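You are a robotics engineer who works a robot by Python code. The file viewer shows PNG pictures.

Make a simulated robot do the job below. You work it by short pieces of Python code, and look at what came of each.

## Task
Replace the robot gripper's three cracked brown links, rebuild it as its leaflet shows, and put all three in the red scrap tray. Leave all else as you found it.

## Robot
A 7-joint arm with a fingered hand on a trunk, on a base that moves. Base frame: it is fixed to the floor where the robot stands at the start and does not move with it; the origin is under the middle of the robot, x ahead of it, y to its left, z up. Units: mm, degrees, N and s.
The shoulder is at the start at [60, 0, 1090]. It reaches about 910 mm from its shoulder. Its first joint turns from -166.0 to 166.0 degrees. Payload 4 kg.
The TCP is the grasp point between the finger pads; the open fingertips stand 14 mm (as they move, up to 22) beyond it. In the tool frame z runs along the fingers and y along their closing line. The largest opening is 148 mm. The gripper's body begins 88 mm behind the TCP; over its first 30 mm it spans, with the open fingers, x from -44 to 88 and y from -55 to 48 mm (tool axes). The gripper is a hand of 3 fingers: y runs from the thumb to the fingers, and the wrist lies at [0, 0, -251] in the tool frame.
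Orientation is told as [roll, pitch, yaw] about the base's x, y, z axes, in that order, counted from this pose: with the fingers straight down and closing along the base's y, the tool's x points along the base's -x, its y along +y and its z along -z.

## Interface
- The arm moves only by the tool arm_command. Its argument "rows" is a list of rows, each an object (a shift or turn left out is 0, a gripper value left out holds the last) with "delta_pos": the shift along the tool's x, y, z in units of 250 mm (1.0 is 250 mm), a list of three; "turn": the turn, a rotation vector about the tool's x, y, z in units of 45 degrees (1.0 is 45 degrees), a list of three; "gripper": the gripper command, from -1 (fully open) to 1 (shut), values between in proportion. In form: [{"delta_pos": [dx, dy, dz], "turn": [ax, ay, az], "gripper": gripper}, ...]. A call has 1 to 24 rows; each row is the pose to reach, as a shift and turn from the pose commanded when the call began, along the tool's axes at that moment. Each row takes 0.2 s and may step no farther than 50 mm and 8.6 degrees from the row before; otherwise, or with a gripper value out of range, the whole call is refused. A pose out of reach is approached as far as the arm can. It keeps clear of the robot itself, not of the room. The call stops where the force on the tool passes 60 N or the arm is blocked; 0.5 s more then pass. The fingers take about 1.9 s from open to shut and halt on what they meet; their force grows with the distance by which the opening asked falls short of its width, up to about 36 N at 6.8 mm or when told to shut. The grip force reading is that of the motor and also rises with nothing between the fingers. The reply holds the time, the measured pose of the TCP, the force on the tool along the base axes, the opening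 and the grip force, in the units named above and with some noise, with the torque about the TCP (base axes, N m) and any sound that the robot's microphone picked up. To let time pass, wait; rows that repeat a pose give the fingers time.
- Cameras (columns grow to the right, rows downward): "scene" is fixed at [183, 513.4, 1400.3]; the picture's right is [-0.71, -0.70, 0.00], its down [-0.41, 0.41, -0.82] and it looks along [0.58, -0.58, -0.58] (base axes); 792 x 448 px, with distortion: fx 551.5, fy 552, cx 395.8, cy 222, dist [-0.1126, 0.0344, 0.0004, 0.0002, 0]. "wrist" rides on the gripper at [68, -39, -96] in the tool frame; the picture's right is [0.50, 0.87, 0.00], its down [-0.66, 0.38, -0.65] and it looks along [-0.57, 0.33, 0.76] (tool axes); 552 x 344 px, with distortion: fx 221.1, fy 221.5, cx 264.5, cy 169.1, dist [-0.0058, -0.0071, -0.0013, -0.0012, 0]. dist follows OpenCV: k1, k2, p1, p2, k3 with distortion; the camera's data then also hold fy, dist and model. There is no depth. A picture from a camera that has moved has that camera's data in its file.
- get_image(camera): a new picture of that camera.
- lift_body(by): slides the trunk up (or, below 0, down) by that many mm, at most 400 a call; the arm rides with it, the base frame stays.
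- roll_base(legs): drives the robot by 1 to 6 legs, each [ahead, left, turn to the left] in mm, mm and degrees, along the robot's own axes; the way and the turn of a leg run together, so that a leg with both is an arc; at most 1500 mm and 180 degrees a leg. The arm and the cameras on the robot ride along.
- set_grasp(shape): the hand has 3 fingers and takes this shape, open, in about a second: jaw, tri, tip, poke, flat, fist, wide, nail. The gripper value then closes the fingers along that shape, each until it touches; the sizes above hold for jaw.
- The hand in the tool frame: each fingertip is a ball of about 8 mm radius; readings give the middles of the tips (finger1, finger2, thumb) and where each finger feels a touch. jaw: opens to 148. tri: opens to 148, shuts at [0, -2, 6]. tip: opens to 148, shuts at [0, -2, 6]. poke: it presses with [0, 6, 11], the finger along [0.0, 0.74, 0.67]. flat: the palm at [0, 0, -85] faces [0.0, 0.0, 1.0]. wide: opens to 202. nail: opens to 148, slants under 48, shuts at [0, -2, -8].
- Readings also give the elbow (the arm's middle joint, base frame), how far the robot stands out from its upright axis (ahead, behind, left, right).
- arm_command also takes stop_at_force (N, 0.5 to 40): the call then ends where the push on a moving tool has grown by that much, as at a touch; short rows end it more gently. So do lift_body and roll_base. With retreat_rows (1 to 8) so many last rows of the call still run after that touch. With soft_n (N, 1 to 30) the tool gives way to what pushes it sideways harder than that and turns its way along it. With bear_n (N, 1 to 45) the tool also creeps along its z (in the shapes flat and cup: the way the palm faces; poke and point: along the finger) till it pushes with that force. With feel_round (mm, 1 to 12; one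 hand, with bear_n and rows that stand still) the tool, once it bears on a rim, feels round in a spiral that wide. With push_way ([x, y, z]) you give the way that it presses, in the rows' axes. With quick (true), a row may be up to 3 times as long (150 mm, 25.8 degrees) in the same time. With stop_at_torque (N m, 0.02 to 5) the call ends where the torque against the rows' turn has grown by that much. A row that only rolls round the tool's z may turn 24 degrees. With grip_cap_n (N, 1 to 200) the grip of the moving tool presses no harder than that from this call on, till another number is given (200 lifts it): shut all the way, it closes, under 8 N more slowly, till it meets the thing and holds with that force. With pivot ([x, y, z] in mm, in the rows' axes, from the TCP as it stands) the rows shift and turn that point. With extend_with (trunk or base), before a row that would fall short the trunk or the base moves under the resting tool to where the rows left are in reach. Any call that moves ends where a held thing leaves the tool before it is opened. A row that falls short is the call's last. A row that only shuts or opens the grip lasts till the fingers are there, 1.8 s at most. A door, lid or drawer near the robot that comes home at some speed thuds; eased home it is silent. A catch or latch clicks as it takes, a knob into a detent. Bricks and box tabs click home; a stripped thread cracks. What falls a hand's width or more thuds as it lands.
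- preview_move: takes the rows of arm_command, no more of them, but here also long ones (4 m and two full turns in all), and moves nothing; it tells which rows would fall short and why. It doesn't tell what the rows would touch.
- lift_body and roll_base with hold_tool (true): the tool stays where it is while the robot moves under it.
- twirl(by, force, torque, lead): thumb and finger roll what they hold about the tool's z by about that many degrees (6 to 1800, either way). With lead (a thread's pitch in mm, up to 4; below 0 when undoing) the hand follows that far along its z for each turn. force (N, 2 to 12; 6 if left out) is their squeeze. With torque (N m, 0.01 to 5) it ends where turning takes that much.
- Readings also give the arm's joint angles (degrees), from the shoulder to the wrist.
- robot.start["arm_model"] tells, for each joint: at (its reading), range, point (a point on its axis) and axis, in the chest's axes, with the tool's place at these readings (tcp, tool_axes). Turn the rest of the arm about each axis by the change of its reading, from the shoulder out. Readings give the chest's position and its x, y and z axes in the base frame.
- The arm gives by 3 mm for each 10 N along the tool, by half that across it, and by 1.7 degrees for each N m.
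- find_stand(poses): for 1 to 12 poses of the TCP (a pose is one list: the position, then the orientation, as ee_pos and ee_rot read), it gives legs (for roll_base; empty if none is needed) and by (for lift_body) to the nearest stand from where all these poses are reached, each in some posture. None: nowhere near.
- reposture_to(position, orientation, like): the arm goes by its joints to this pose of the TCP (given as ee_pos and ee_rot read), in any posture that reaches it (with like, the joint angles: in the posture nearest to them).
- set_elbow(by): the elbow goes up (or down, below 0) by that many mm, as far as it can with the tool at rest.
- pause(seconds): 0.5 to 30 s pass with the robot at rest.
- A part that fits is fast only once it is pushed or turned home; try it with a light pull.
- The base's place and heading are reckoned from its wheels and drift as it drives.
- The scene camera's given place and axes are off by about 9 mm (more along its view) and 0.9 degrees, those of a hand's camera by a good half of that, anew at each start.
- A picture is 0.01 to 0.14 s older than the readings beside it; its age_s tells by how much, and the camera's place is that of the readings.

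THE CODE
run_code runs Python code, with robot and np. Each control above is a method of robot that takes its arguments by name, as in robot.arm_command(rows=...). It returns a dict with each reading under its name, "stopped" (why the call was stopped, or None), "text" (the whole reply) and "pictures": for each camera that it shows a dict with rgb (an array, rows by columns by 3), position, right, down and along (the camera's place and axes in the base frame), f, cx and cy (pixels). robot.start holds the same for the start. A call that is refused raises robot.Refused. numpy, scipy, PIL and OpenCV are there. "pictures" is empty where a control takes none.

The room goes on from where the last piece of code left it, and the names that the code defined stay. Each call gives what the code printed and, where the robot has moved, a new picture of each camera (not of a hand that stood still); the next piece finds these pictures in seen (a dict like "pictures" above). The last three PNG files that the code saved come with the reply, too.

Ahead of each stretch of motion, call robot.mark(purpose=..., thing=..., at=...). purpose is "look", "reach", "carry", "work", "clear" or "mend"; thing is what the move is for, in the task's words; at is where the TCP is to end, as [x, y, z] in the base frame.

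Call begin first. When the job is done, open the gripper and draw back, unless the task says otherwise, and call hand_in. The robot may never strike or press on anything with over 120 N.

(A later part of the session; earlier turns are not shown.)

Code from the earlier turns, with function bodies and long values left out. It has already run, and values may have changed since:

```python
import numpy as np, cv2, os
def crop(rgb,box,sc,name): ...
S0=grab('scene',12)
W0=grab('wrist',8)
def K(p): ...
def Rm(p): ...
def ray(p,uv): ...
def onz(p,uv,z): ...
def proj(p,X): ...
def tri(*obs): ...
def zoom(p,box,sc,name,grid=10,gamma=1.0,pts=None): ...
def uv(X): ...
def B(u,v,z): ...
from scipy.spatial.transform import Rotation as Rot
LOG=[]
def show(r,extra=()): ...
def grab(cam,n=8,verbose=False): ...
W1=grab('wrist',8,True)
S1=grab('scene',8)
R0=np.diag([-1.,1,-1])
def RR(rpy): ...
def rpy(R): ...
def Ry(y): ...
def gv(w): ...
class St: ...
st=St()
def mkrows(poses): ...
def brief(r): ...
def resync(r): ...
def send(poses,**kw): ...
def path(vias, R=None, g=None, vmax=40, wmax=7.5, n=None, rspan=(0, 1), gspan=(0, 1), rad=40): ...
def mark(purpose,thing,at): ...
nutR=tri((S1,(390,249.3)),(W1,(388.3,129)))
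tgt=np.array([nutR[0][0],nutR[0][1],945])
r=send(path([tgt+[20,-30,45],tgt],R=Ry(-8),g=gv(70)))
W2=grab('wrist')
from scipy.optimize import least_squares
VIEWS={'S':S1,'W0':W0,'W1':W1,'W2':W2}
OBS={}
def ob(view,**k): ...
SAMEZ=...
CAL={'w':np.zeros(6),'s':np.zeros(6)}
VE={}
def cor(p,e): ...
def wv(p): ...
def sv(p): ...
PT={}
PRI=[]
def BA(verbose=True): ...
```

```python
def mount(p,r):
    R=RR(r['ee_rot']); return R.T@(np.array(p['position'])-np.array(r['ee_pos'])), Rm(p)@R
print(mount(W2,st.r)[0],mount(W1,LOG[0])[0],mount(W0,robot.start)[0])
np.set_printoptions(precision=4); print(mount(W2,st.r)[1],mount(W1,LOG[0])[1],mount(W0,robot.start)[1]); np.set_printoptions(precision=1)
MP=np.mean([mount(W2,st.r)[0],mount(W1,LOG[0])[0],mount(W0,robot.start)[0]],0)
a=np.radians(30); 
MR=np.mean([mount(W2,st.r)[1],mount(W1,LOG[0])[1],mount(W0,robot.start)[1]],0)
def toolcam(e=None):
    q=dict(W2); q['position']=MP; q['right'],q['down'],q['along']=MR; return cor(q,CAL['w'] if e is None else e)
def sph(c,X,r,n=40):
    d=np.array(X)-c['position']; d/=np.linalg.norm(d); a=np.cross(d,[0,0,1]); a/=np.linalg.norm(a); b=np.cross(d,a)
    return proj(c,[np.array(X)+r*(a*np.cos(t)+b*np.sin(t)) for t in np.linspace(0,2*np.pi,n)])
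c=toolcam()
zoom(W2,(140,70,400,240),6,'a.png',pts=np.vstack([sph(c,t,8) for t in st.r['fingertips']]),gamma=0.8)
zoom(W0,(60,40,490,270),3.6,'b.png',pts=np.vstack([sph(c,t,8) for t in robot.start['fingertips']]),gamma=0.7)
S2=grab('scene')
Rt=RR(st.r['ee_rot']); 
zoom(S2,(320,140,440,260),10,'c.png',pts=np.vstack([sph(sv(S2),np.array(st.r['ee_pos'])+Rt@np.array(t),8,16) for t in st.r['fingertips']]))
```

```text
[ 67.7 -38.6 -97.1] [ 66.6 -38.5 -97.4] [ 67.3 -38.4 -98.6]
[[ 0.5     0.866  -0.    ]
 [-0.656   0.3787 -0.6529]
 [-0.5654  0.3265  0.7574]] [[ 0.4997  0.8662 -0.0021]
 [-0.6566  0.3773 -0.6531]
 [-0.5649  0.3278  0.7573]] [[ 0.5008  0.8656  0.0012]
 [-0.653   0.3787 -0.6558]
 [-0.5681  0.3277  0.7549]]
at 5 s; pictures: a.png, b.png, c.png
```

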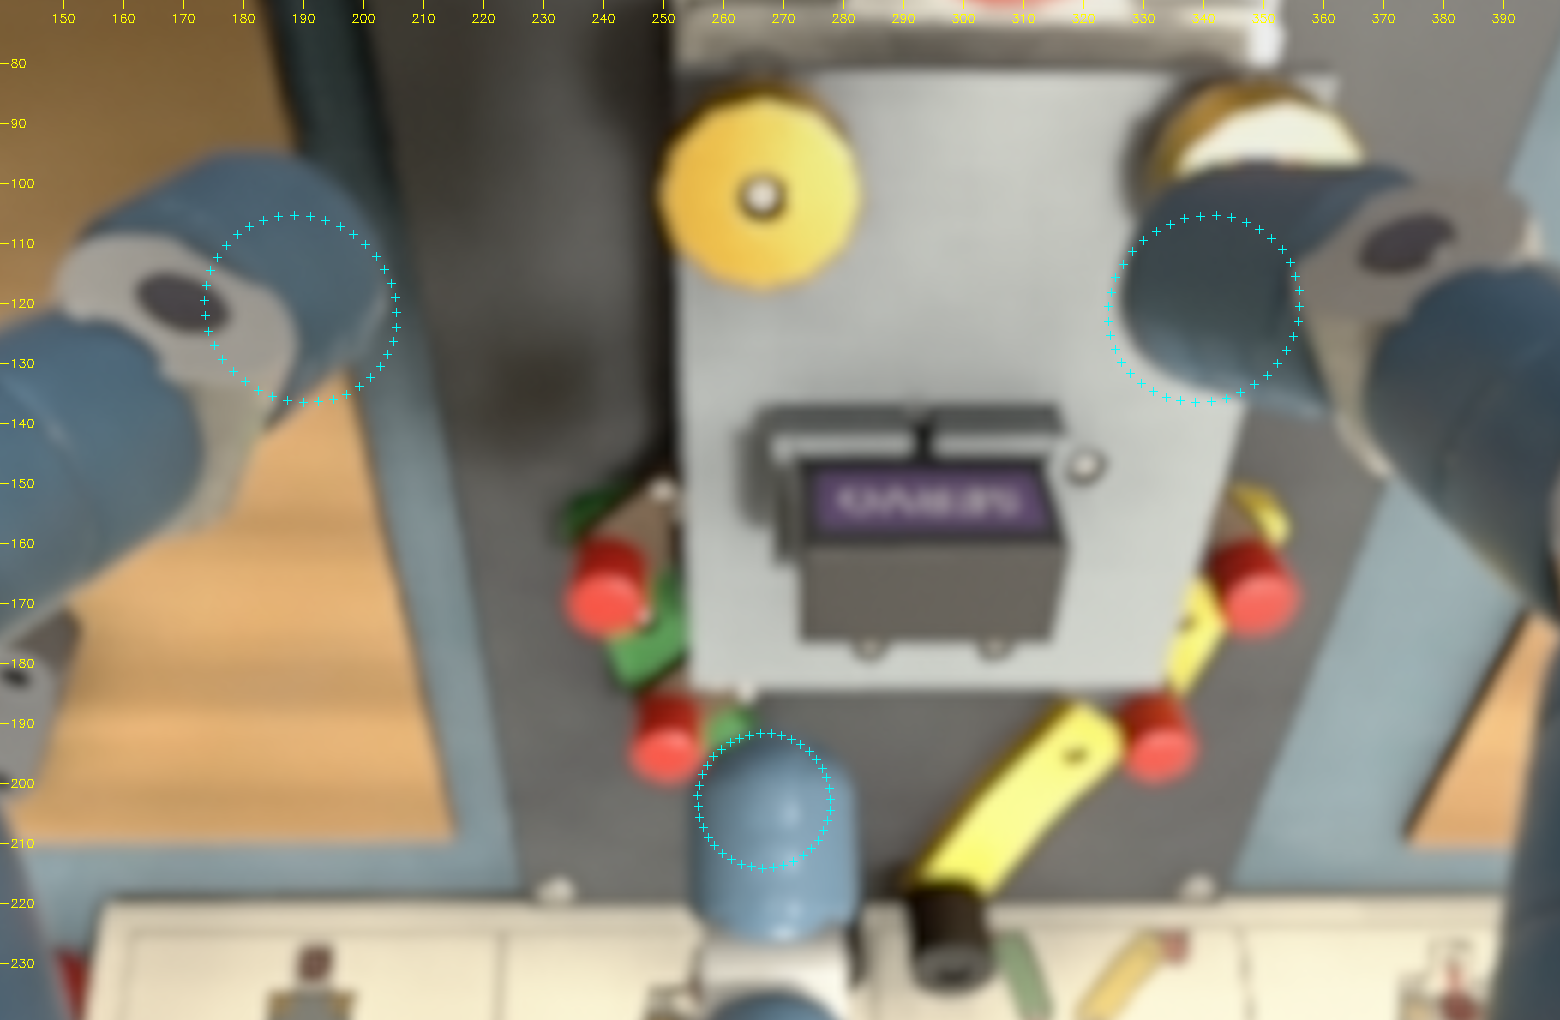

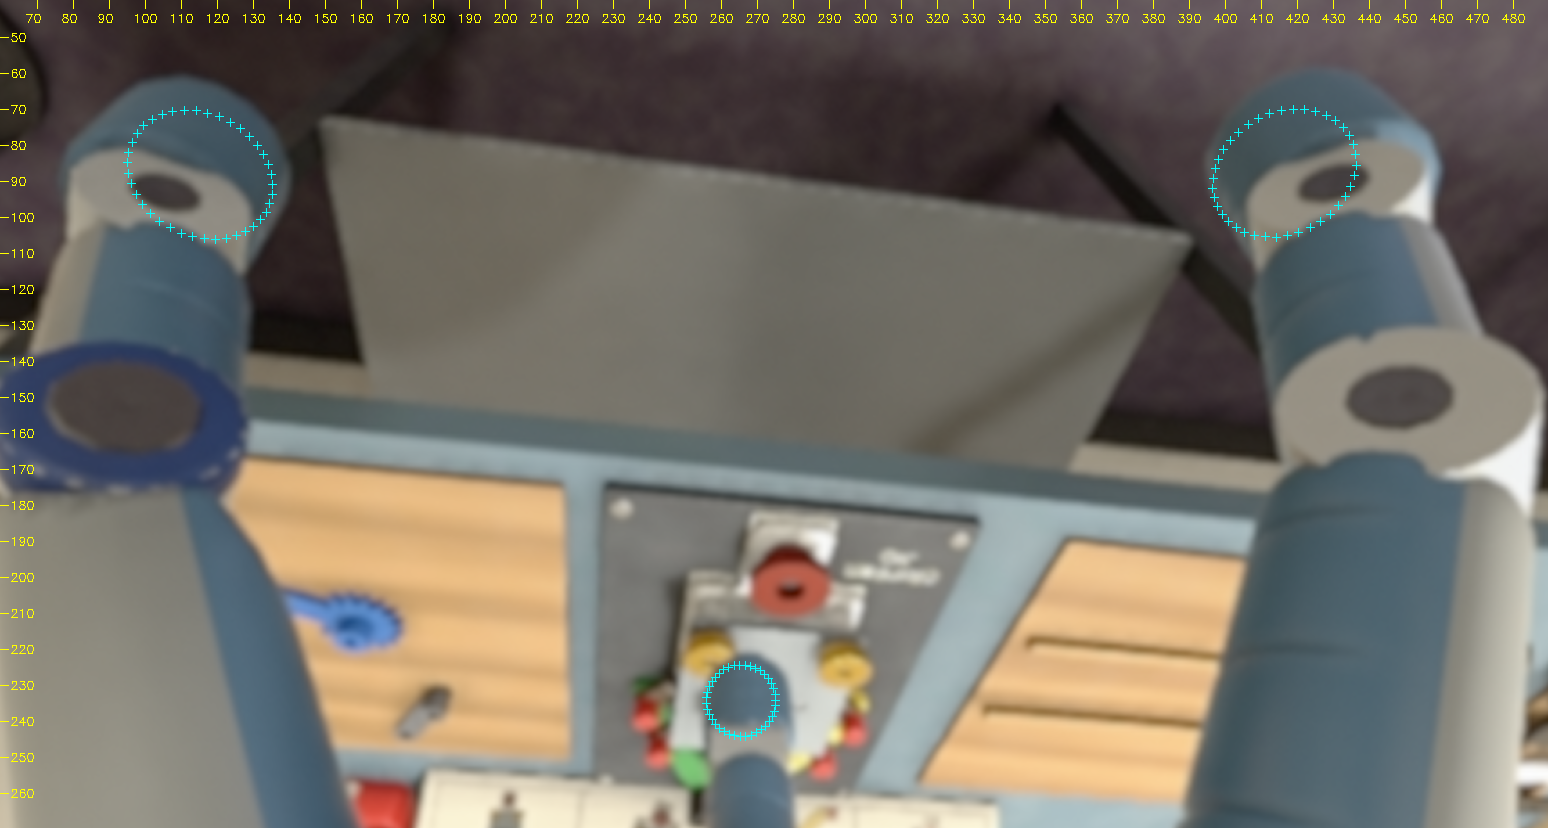

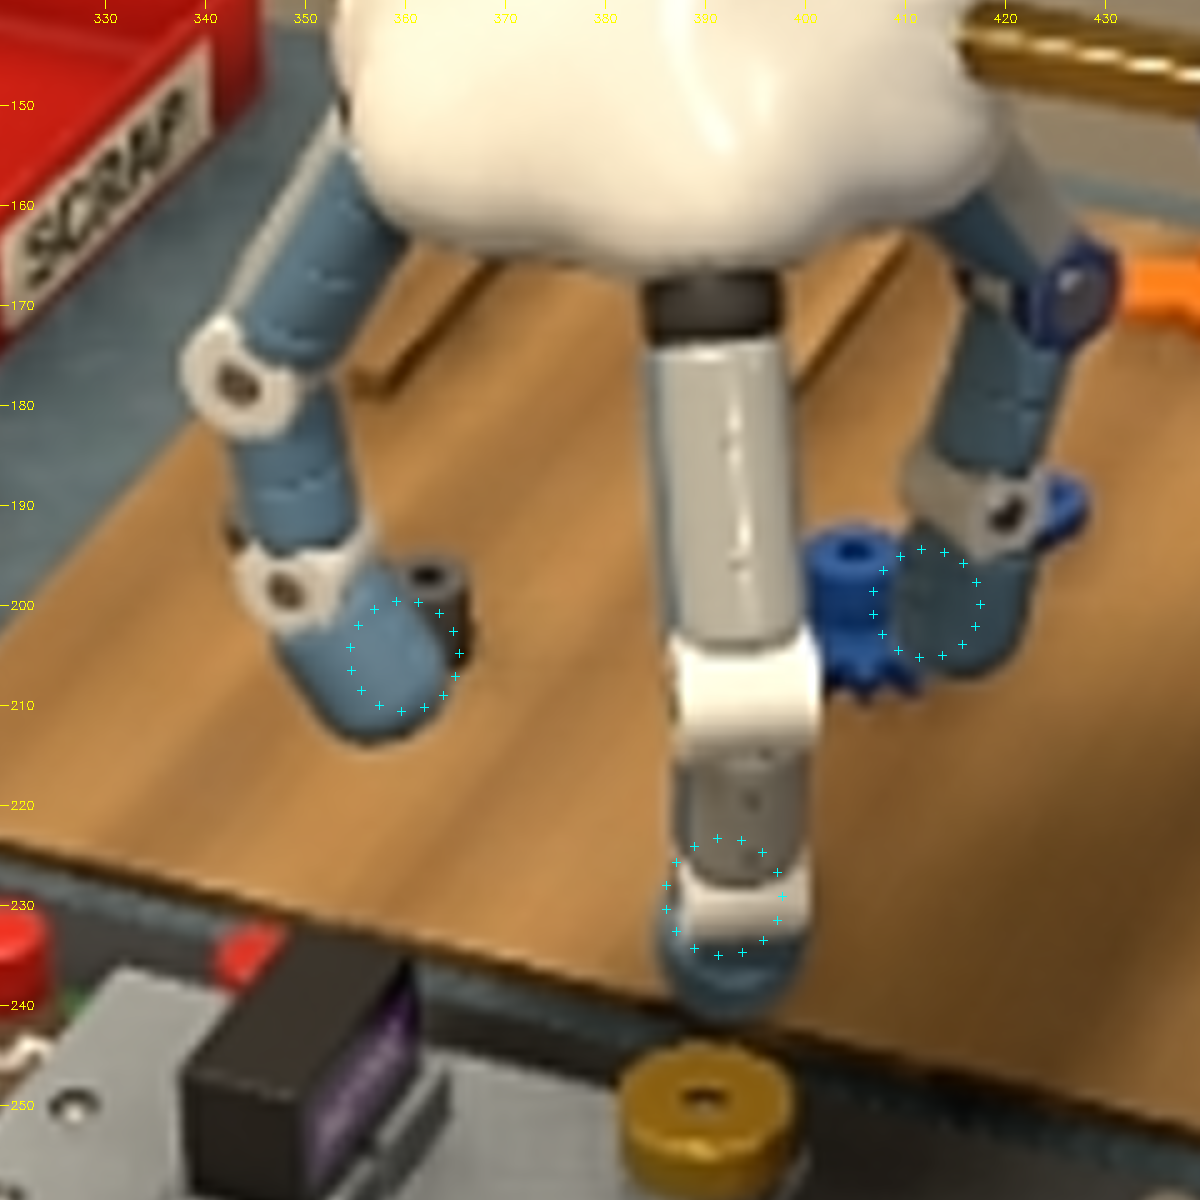

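```python
print(st.r['pictures'].keys())
MOUNT=[mount(W2,st.r),mount(W1,LOG[0]),mount(W0,robot.start)]
def tcp_of(p):
    R=Rm(p).T@MRn; return np.array(p['position'])-R@MP, R
def upd_mount():
    global MP,MR,MRn
    MP=np.mean([m[0] for m in MOUNT],0); MR=np.mean([m[1] for m in MOUNT],0); u,_,vt=np.linalg.svd(MR); MRn=u@vt
upd_mount()
p,R=tcp_of(W2); print(p,rpy(R).round(2).tolist())
n=PT['nutR']
r=send(path([[n[0],n[1],886]],g=gv(42),vmax=25))
r=send(path([[n[0],n[1],874]],n=3),stop_at_force=3)
W3=grab('wrist'); p,R=tcp_of(W3); print(p,rpy(R).round(2).tolist())
zoom(W3,(160,80,380,260),6,'a.png')
S3=grab('scene'); zoom(S3,(330,200,440,310),10,'b.png')
```

```text
dict_keys([])
[655.9  43.4 944.3] [-0.05, 0.46, -8.01]
time_s=6.9 | ee_pos=[650.8, 43.9, 886.2] | ee_rot=[0.1, 0.2, -8.1] | wrist_force=[-2.2, -1.4, 0.0] | moment=[0.01, -0.03, -0.01] | gripper_width=40.7 | gripper_force=0.0 | fingertips=[[23.3, 13.3, 3.7], [-21.3, 11.2, 4.3], [0.3, -27.8, 5.3]] | touch=[None, [-39.9, 26.9, -9.3], None] | joint angles=[-7.3, 20.2, 10.0, 128.6, -6.2, 31.6, -39.3] | joints allow a turn about the tool's z of=[280.0, -190.0]
stopped=stopped in row 3: the force on the tool changed by as much as was asked; the commanded pose now lies on the row's line, as far along as the tool got | time_s=7.9 | ee_pos=[650.7, 43.8, 883.9] | ee_rot=[0.1, 0.2, -8.2] | wrist_force=[-0.2, -2.3, 1.3] | moment=[0.02, -0.03, -0.11] | gripper_width=42.7 | gripper_force=0.0 | fingertips=[[25.1, 14.1, 5.3], [-26.8, 14.7, 5.6], [0.1, -28.7, 5.7]] | touch=[None, [-39.6, 31.7, -8.1], None] | joint angles=[-7.2, 20.6, 9.9, 128.6, -6.3, 31.4, -39.3] | joints allow a turn about the tool's z of=[280.0, -190.0] | heard=pop | stopped in row 3=the force on the tool changed by as much as was asked; the commanded pose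 now lies on the row's line, as far along as the tool got
[650.3  43.  883. ] [0.06, 0.16, -8.18]
at 8 s; pictures: scene, wrist, a.png, b.png
```

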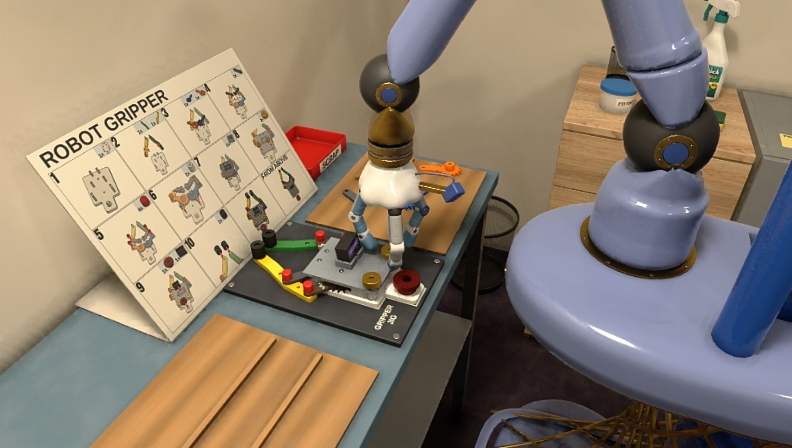

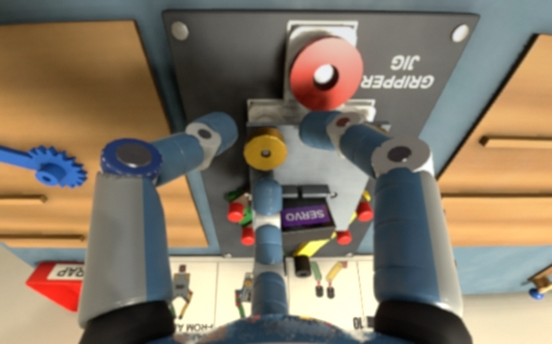

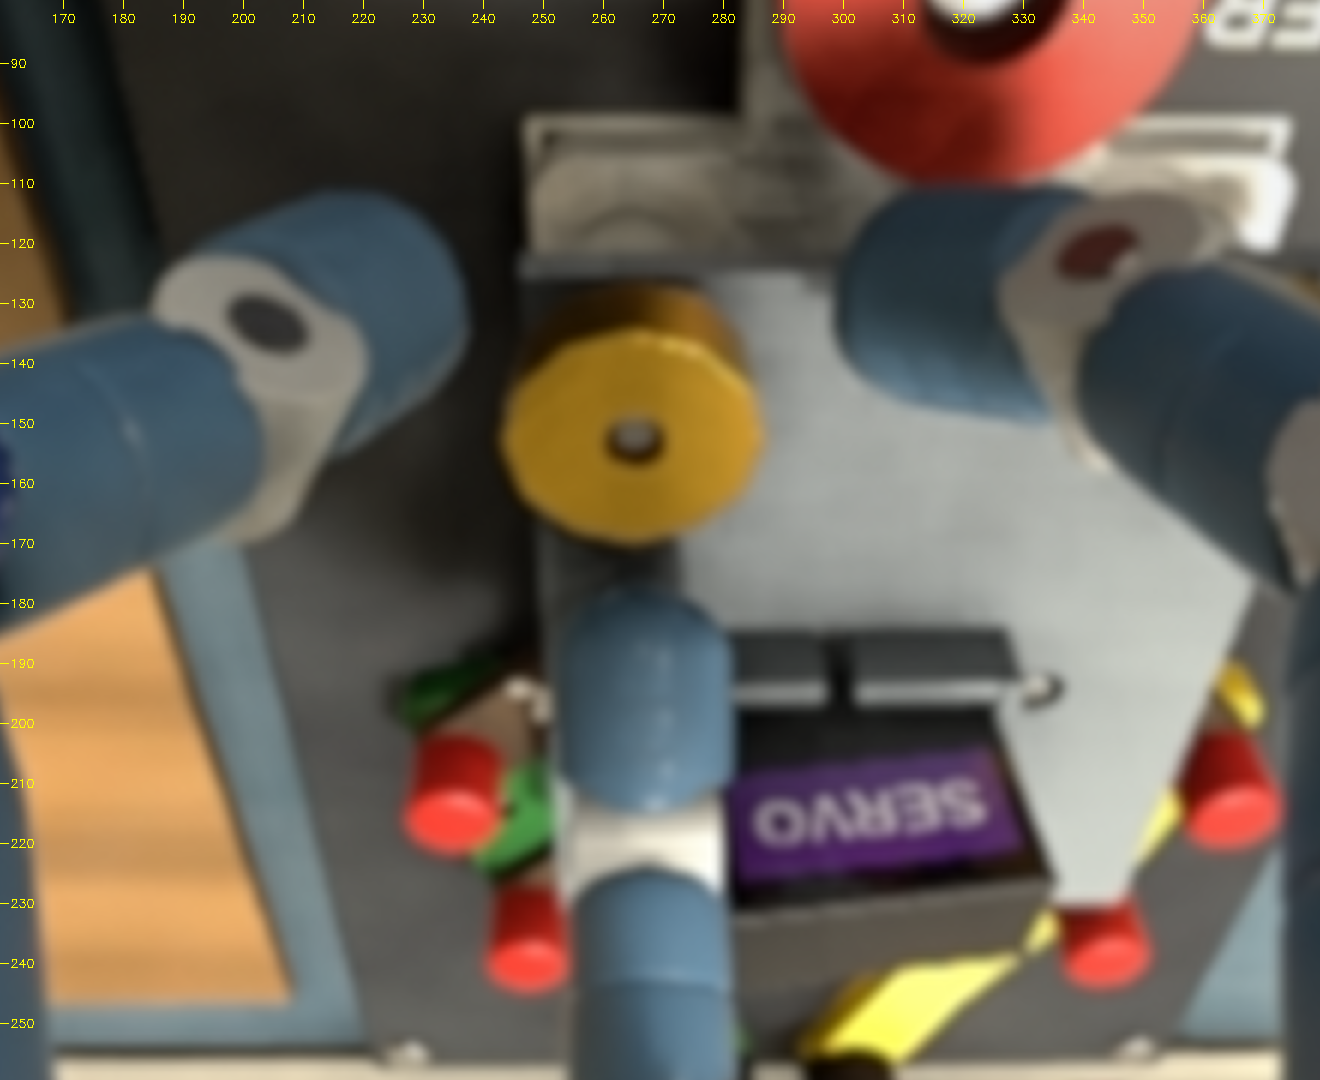

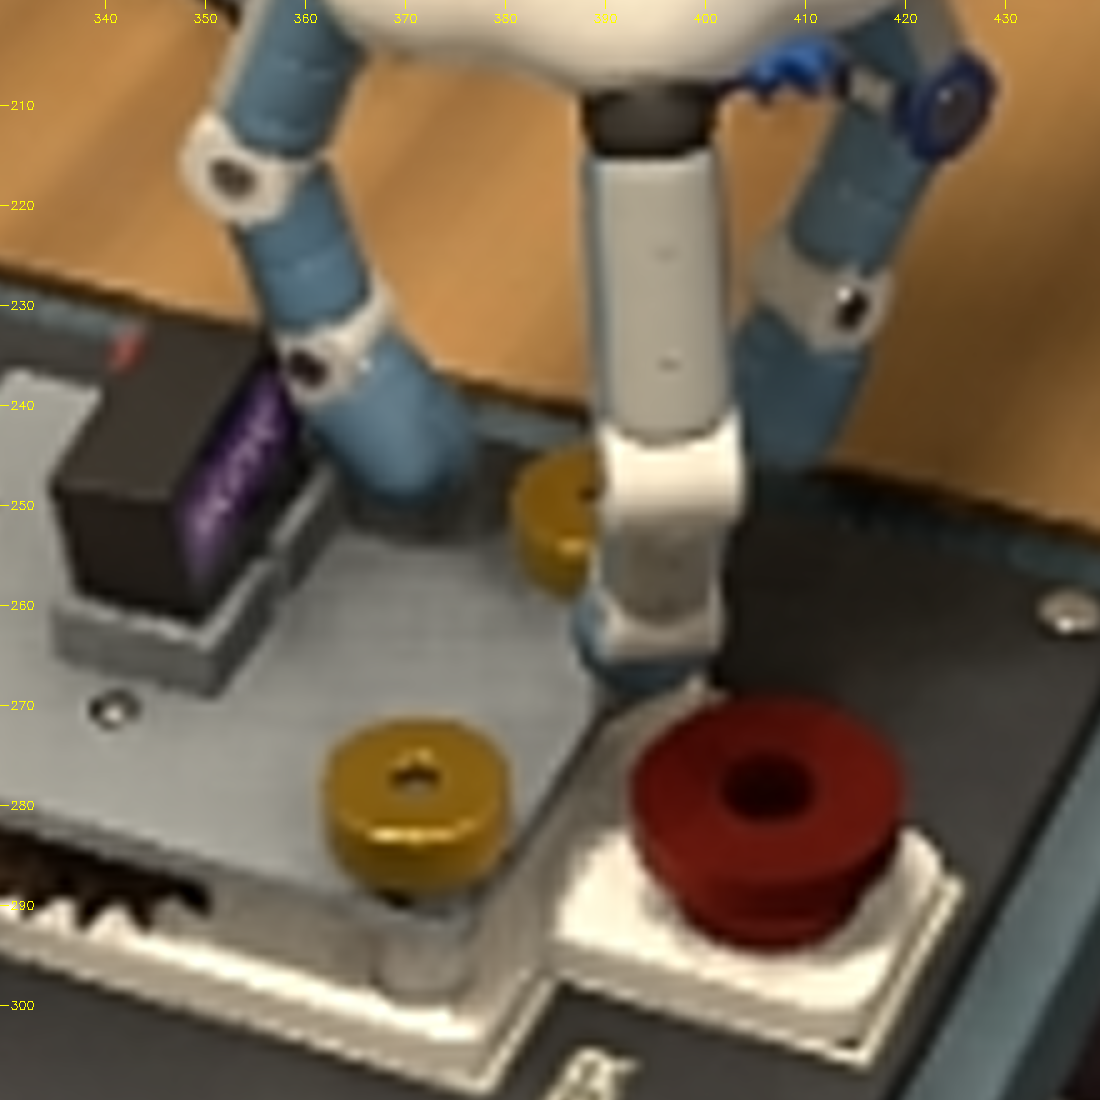

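```python
MOUNT.append(mount(W3,st.r)); upd_mount()
def sync(p=None):
    # take the commanded pose from the hand camera's place (steadier than ee_pos)
    p=p or robot.get_image(camera='wrist')['pictures']['wrist']
    q,R=tcp_of(p); return q,R
q,R=tcp_of(W3); print('tcp',q,'cmd est',st.p)
st.p=q+np.array([0,0.4,-0.4]); st.R=R
mark('mend','servo, knocked loose',[n[0],n[1],885])
r=send(path([[n[0],n[1],885]],R=Ry(-38),n=7))
W4=grab('wrist'); p,R=tcp_of(W4); print(p,rpy(R).round(2).tolist()); MOUNT.append(mount(W4,st.r))
zoom(W4,(180,80,420,270),6,'a.png')
S4=grab('scene'); zoom(S4,(310,200,420,310),10,'b.png')
```

```text
tcp [650.4  43.2 883.3] cmd est [650.7  44.3 883.5]
time_s=9.7 | ee_pos=[653.5, 43.3, 886.3] | ee_rot=[0.2, 0.1, -37.9] | wrist_force=[-0.1, -0.1, -0.4] | moment=[-0.02, 0.01, 0.02] | gripper_width=41.9 | gripper_force=0.1 | fingertips=[[25.1, 14.1, 5.3], [-25.6, 15.0, 5.3], [0.1, -28.7, 5.7]] | joint angles=[-13.2, 20.0, 3.2, 128.3, -1.7, 31.5, -14.0] | joints allow a turn about the tool's z of=[250.0, -220.0]
[650.8  44.7 887.3] [0.08, 0.15, -37.92]
at 10 s; pictures: scene, wrist, a.png, b.png
```

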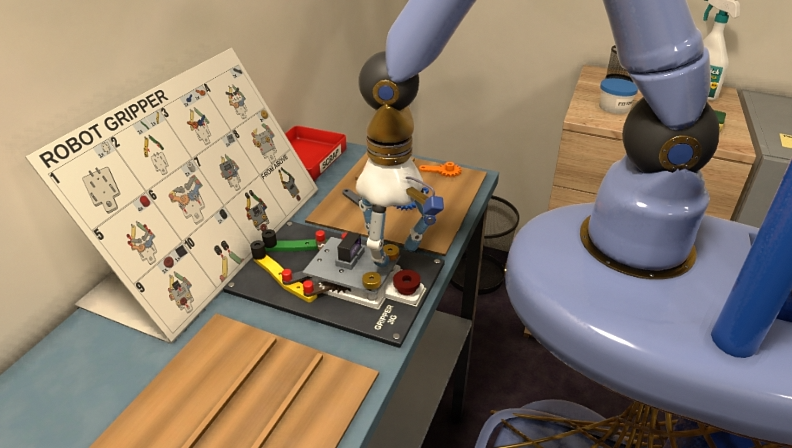

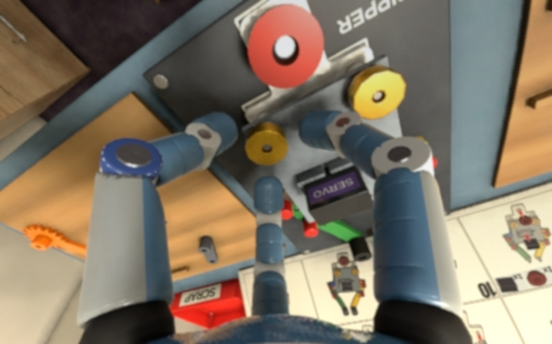

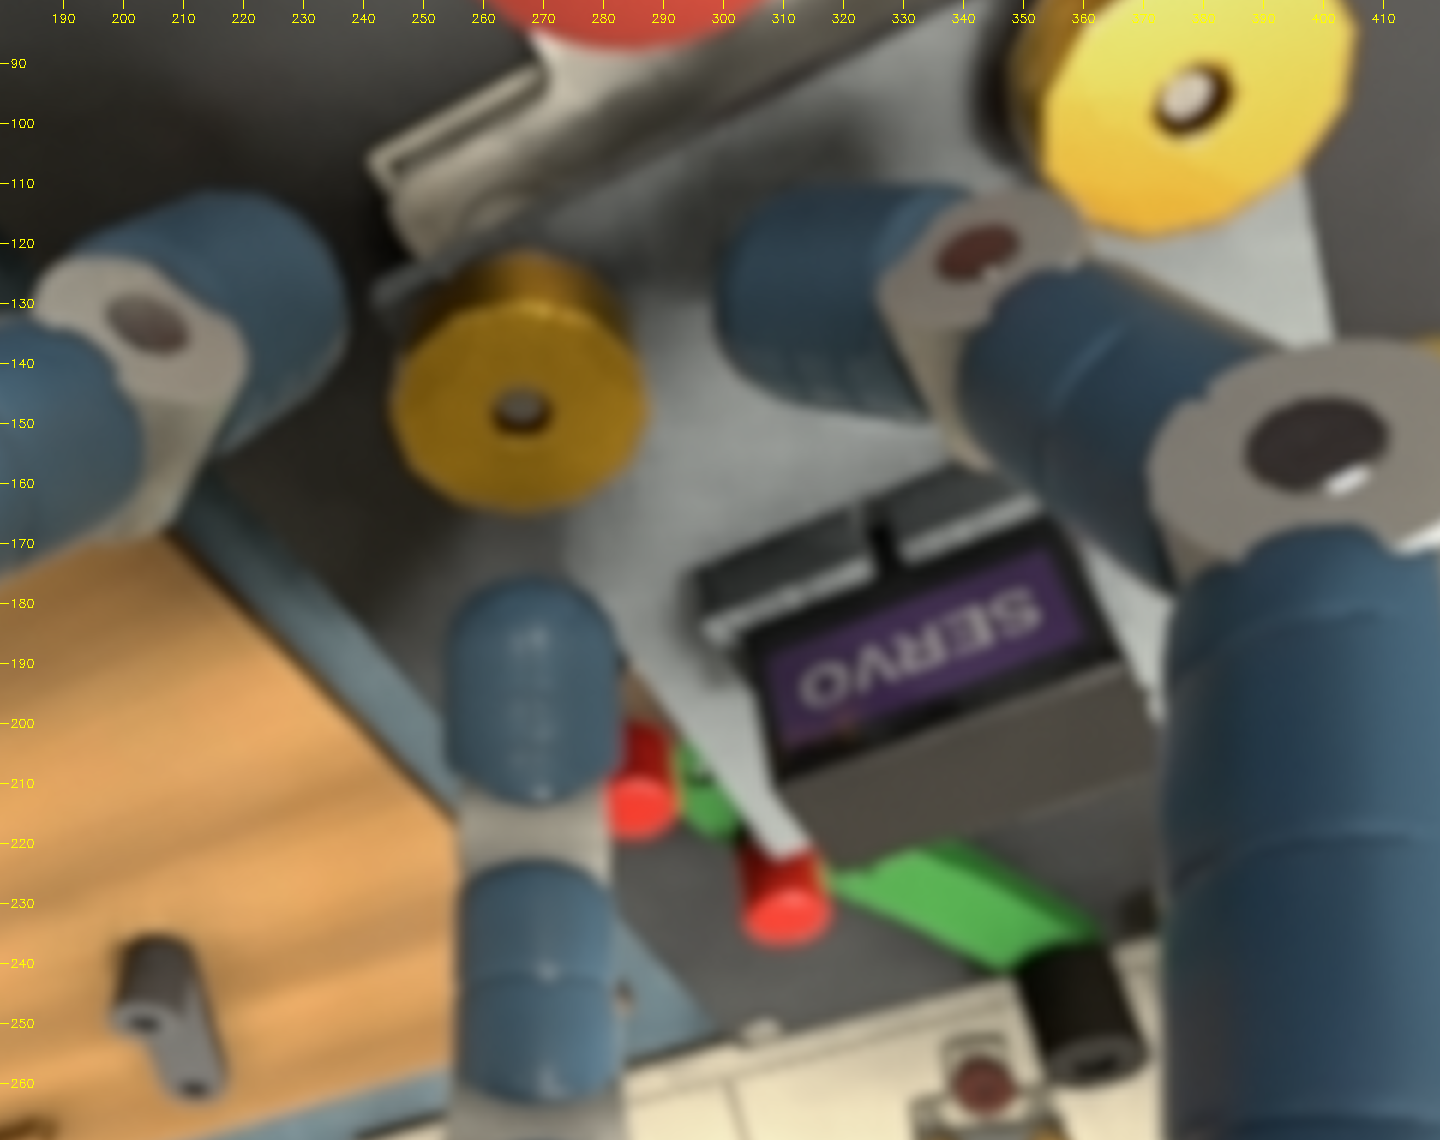

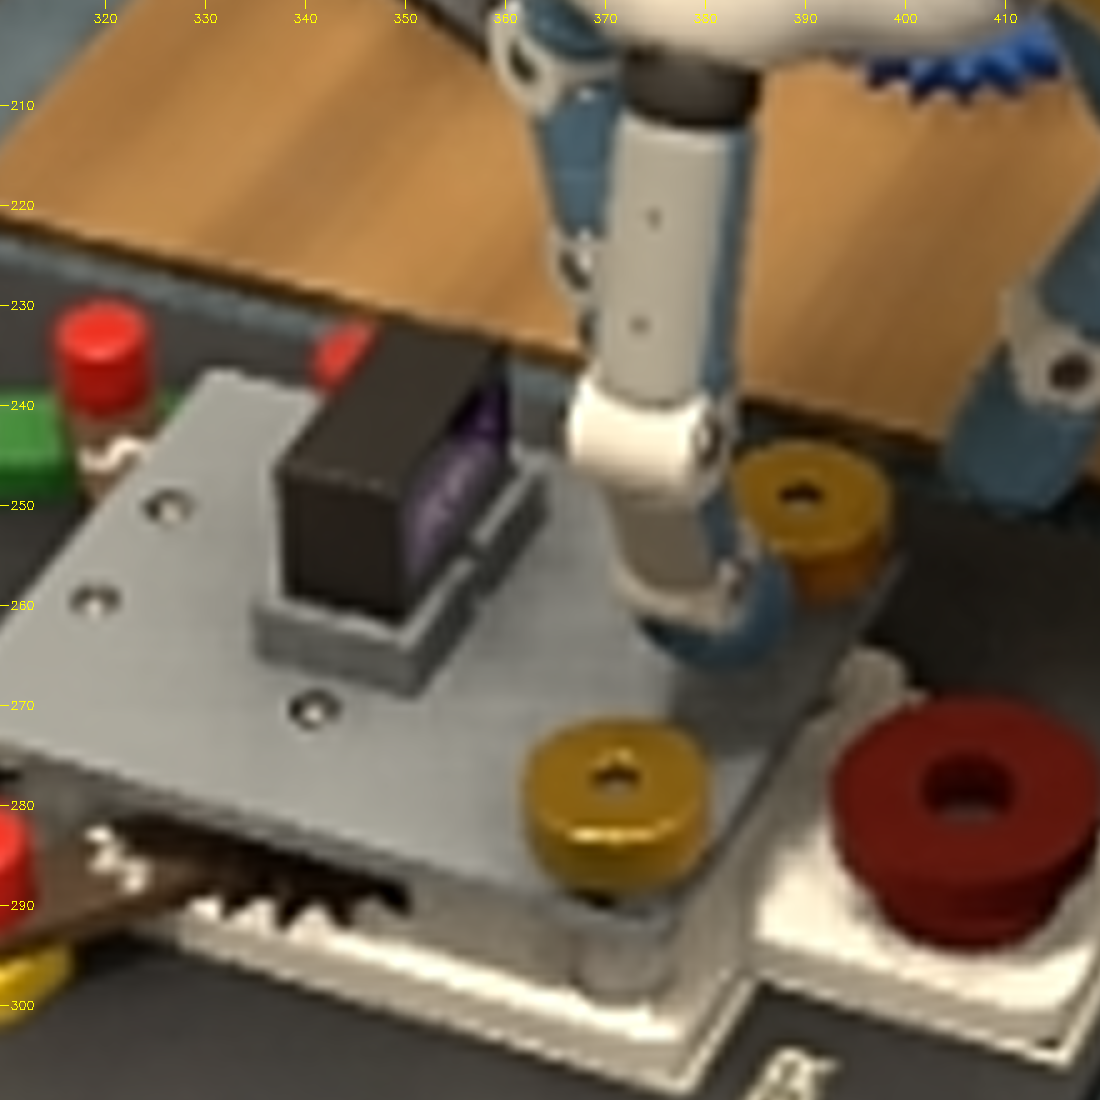

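```python
zoom(W3,(140,0,500,130),4.4,'a.png')
zoom(W4,(130,10,430,130),5,'b.png')
zoom(W3,(0,120,120,200),10,'c.png')
g=lambda p: cv2.cvtColor(np.asarray(p['rgb']).astype(np.float32),cv2.COLOR_RGB2GRAY)[40:340,20:300]
for S in (S1,S2,S3,S4): print(cv2.phaseCorrelate(g(S0),g(S)))
for m in MOUNT: print(m[0])
```

```text
((-0.005013375359055772, -0.0018969841542855193), 0.9976747856371933)
((-0.004355716244674568, 0.0004389660786330296), 0.9976449222034878)
((0.0029584708229890566, 0.0028355726526285707), 0.9974644420544306)
((0.0009197878518421021, 0.0015626281321203805), 0.9970822616087066)
[ 67.7 -38.6 -97.1]
[ 66.6 -38.5 -97.4]
[ 67.3 -38.4 -98.6]
[ 67.5 -39.3 -96.8]
[ 70.1 -39.  -98.6]
at 10 s; pictures: a.png, b.png, c.png
```

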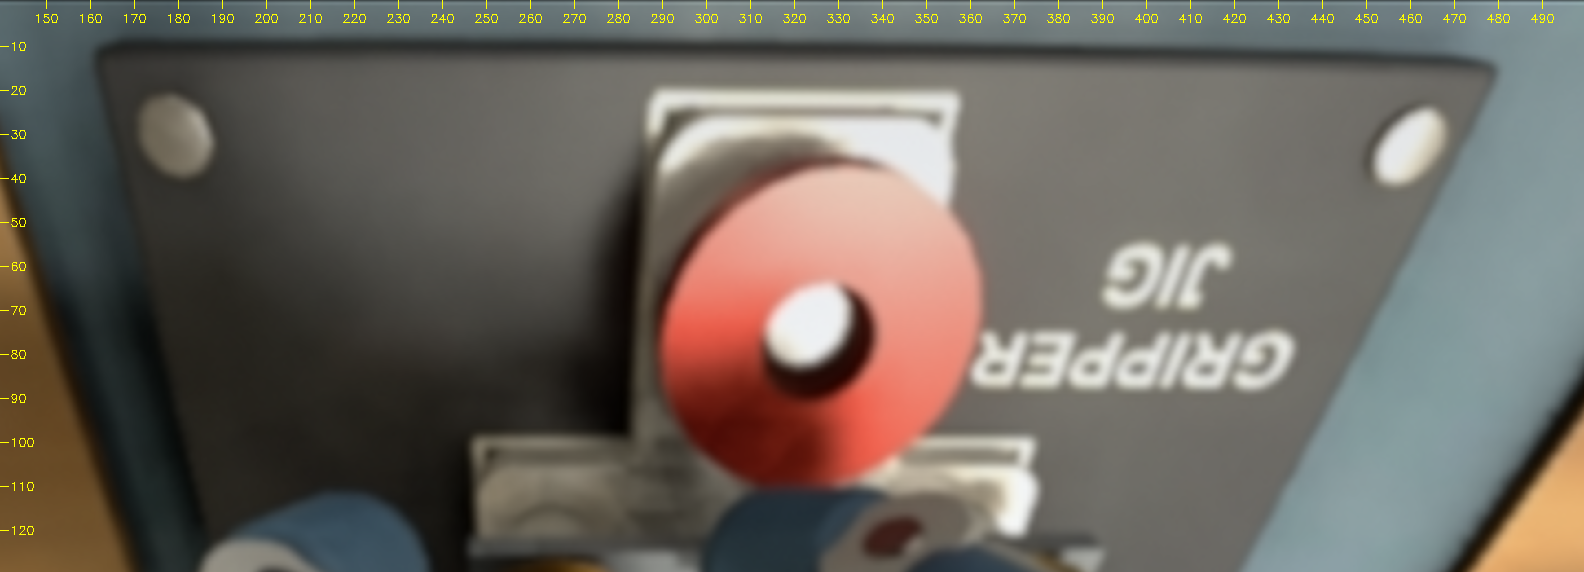

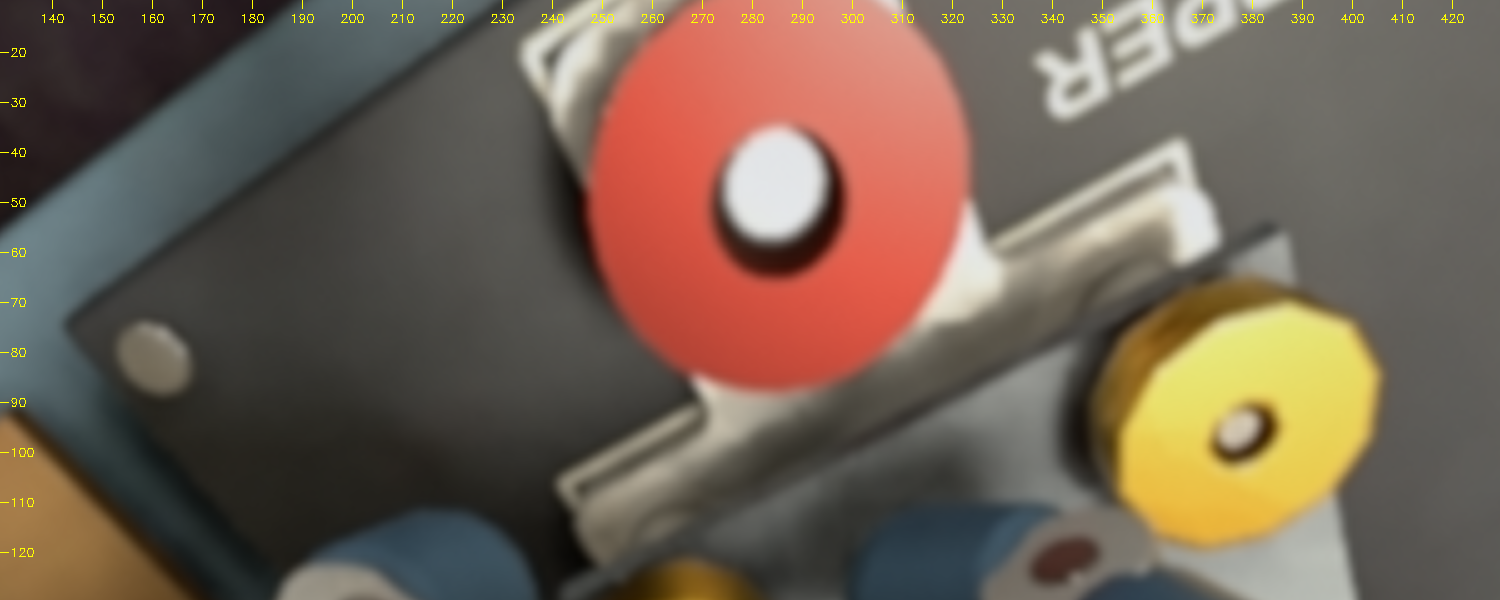

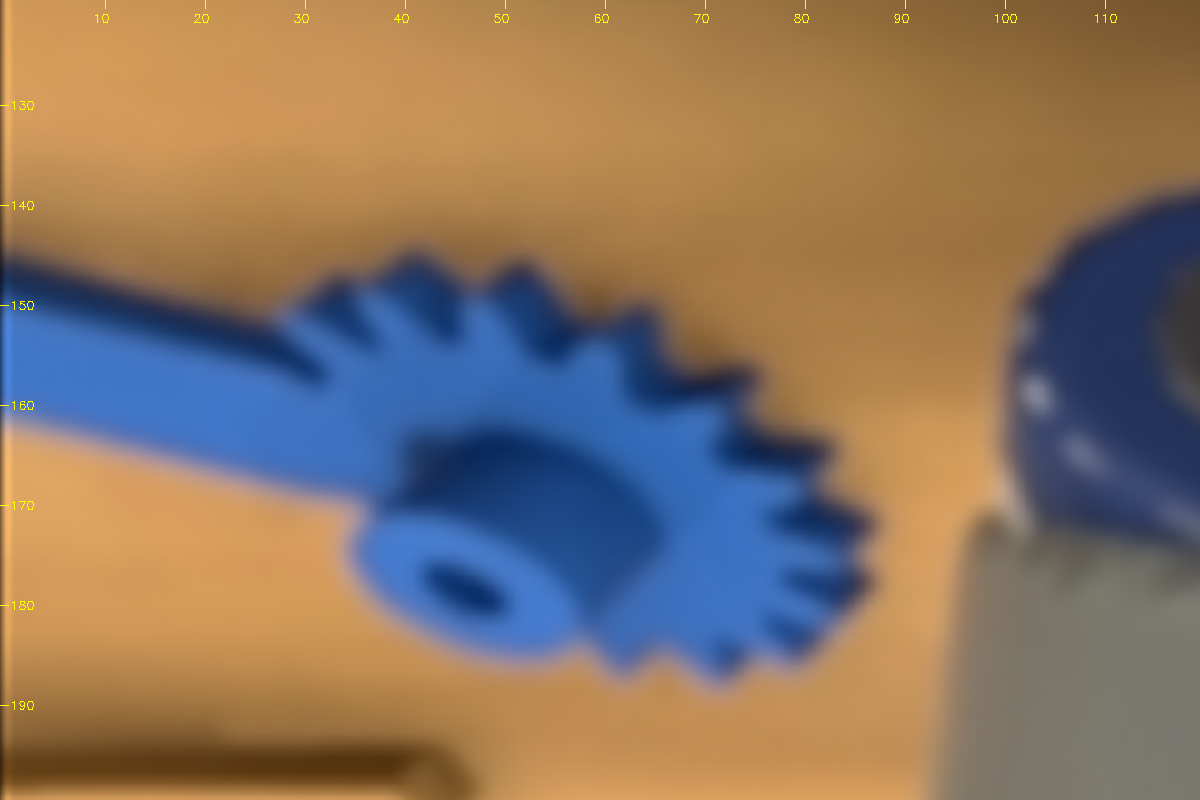

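```python
VIEWS['W3']=W3; VIEWS['W4']=W4
ob('W3',scr_nr=(179.5,30.4),scr_nl=(460,32.9),knob=(325.6,77),nutR=(265.3,153),capR1=(234.8,216.2),capR2=(247.3,240.3),capL1=(364.8,215.3),capL2=(343.8,239.2),hGL=(332.3,194.5),scr_fr=(227.8,255),scr_fl=(349.2,254.3),bR_fl=(208.2,246.5),blue=(46.1,178.5))
ob('W4',scr_nr=(160.3,81.3),knob=(285.3,49.9),nutL=(378.5,95.9),nutR=(266.3,148.3),capR1=(285.7,214.2),capR2=(310.7,232),grey=(203.7,250),greyE=(211.8,260.8),padR=(362.8,256.5),scr_fr=(306.7,251.5))
BA()
```

```text
w [0.41, -0.07, -0.49, -0.27, -0.13, -0.58] [0.08, 0.18, 0.22, 1.19, 2.43, 2.73] s [0.71, -0.93, -0.83, -8.94, -2.0, 24.53]
W0 [-0.04, 0.06, -0.64, 6.71, -2.87, -0.17]
W1 [0.05, -0.04, -0.01, 0.24, -0.08, -0.1]
W2 [-0.02, 0.05, -0.06, -0.07, 0.16, 0.26]
W3 [0.03, -0.03, -0.05, -0.33, 0.1, 0.7]
W4 [-0.0, -0.03, 0.21, 0.13, -0.19, -0.61]
S rms 0.22 [('bR_fl', [-0.9, -0.5])]
W0 rms 0.28 []
W1 rms 0.26 []
W2 rms 0.24 [('bL_fr', [-0.1, -0.8])]
W3 rms 0.15 []
W4 rms 0.34 [('padR', [-0.9, -0.1])]
bL_fr [777.  279.5 822.9] [825.1 -31.9 822.9] [1.3 1.5 3.6]
bL_nr [535.1 190.1 822.8] [567.3 -24.2 822.8] [1.5 1.5 3.6]
bR_fl [865.3  45.8 822.9] [ 819.4 -281.7  822.9] [1.1 0.9 3.6]
bR_nl [624.8 -50.9 822.8] [ 560.3 -281.2  822.8] [1.4 1.3 3.6]
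blue [ 772.  -114.9  840.7] [ 672.7 -395.7  840.7] [1.2 1.  3.6]
blueE [ 771.7 -167.9  828.5] [ 652.6 -444.8  828.5] [1.4 1.2 3.6]
capL1 [701.8 166.6 854.2] [ 713.1 -108.4  854.2] [1.  1.1 3.6]
capL2 [744.5 172.5 854.2] [ 754.9 -118.9  854.2] [1.  1.  3.6]
capR1 [746.6  51.6 854.2] [ 711.5 -231.8  854.2] [0.9 0.8 3.6]
capR2 [782.1  76.  854.1] [ 753.6 -222.5  854.1] [0.9 0.8 3.6]
grey [822.8 -56.2 840.6] [ 741.8 -360.3  840.6] [1.1 0.9 3.6]
greyE [874.9 -63.6 829.2] [ 787.4 -386.7  829.2] [1.2 1.  3.6]
hGL [683.9 117.2 858.5] [ 678.  -147.5  858.5] [1.  1.  3.6]
hL [726.7 123.  858.4] [ 719.8 -158.1  858.4] [0.9 0.9 3.6]
hR [735.2 100.7 858.4] [ 719.4 -182.1  858.4] [0.9 0.9 3.6]
knob [604.6  62.6 855.6] [ 584.1 -168.4  855.6] [1.1 1.1 3.6]
nutL [629.4 108.8 872.4] [ 624.3 -134.9  872.4] [1.1 1.1 3.6]
nutR [654.1  45.6 872.5] [ 623.5 -202.8  872.5] [1.  0.9 3.6]
orange [ 784.6 -258.5  840.7] [ 630.6 -533.6  840.7] [2.1 2.  3.6]
orangeE [ 828.  -228.   828.5] [ 682.3 -521.6  828.5] [1.7 1.3 3.6]
padL [827.8 165.4 856.5] [ 829.5 -156.7  856.5] [1.1 1.1 3.6]
padR [839.2 136.2 856.6] [ 829.2 -188.1  856.6] [1.1 1.1 3.6]
plFL [723.3 158.  858.4] [ 729.8 -124.5  858.4] [1.2 1.1 3.6]
plFR [757.   72.8 858.6] [ 729.2 -216.1  858.6] [0.9 0.9 3.6]
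scr_fl [807.8 233.8 828.7] [836.6 -85.9 828.7] [1.2 1.3 3.6]
scr_fr [869.   74.6 828.7] [ 833.6 -256.3  828.7] [1.1 0.9 3.6]
scr_nl [556.9 135.7 828.8] [567.2 -82.8 828.8] [1.3 1.3 3.6]
scr_nr [618.6 -22.7 828.9] [ 565.  -252.8  828.9] [1.1 1.1 3.6]
svFL [696.1 110.7 892.8] [ 686.9 -158.1  892.8] [1.  0.9 3.6]
svNL [678.8 103.1 892.8] [ 668.  -158.7  892.8] [1.  1.  3.6]
yh [767.8 170.4 835.4] [ 775.8 -129.6  835.4] [1.  1.1 3.6]
at 10 s; pictures: none, as the robot has not moved
```

```python
def true_tcp(c):
    t=toolcam(); R=Rm(c).T@Rm(t); return np.array(c['position'])-R@t['position'],R
p,R=true_tcp(CAL['cams']['W4']); print(p,rpy(R).round(2).tolist(), st.p)
st.p=p.copy()
n=PT['nutR'].copy()
mark('reach','right brass nut',[n[0],n[1],874])
r=send(path([[n[0],n[1],874]],n=4),stop_at_force=2.5)
if not r['stopped'] and not any(r.get('touch') or [None]):
    r=send([(st.p,st.R,1.0)]*3,grip_cap_n=15)
W5=grab('wrist'); p,R=tcp_of(W5); print(p,rpy(R).round(2).tolist()); MOUNT.append(mount(W5,st.r))
zoom(W5,(180,80,420,270),6,'a.png')
S5=grab('scene'); zoom(S5,(340,210,440,300),10,'b.png')
```

```text
[651.   44.7 886.7] [0.1, 0.12, -37.72] [652.4  43.  885. ]
stopped=stopped in row 4: the force on the tool changed by as much as was asked; the commanded pose now lies on the row's line, as far along as the tool got | time_s=11.5 | ee_pos=[657.0, 45.3, 876.3] | ee_rot=[0.2, 0.2, -37.8] | wrist_force=[0.3, 0.7, 2.7] | moment=[0.06, 0.0, -0.04] | gripper_width=42.4 | gripper_force=0.0 | fingertips=[[25.2, 15.0, 6.1], [-25.6, 15.0, 5.3], [0.1, -28.7, 5.7]] | joint angles=[-12.9, 22.0, 3.1, 128.0, -1.8, 29.9, -14.2] | joints allow a turn about the tool's z of=[250.0, -210.0] | stopped in row 4=the force on the tool changed by as much as was asked; the commanded pose now lies on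 the row's line, as far along as the tool got
[655.   45.4 876.6] [0.31, 0.11, -37.69]
at 11 s; pictures: scene, wrist, a.png, b.png
```

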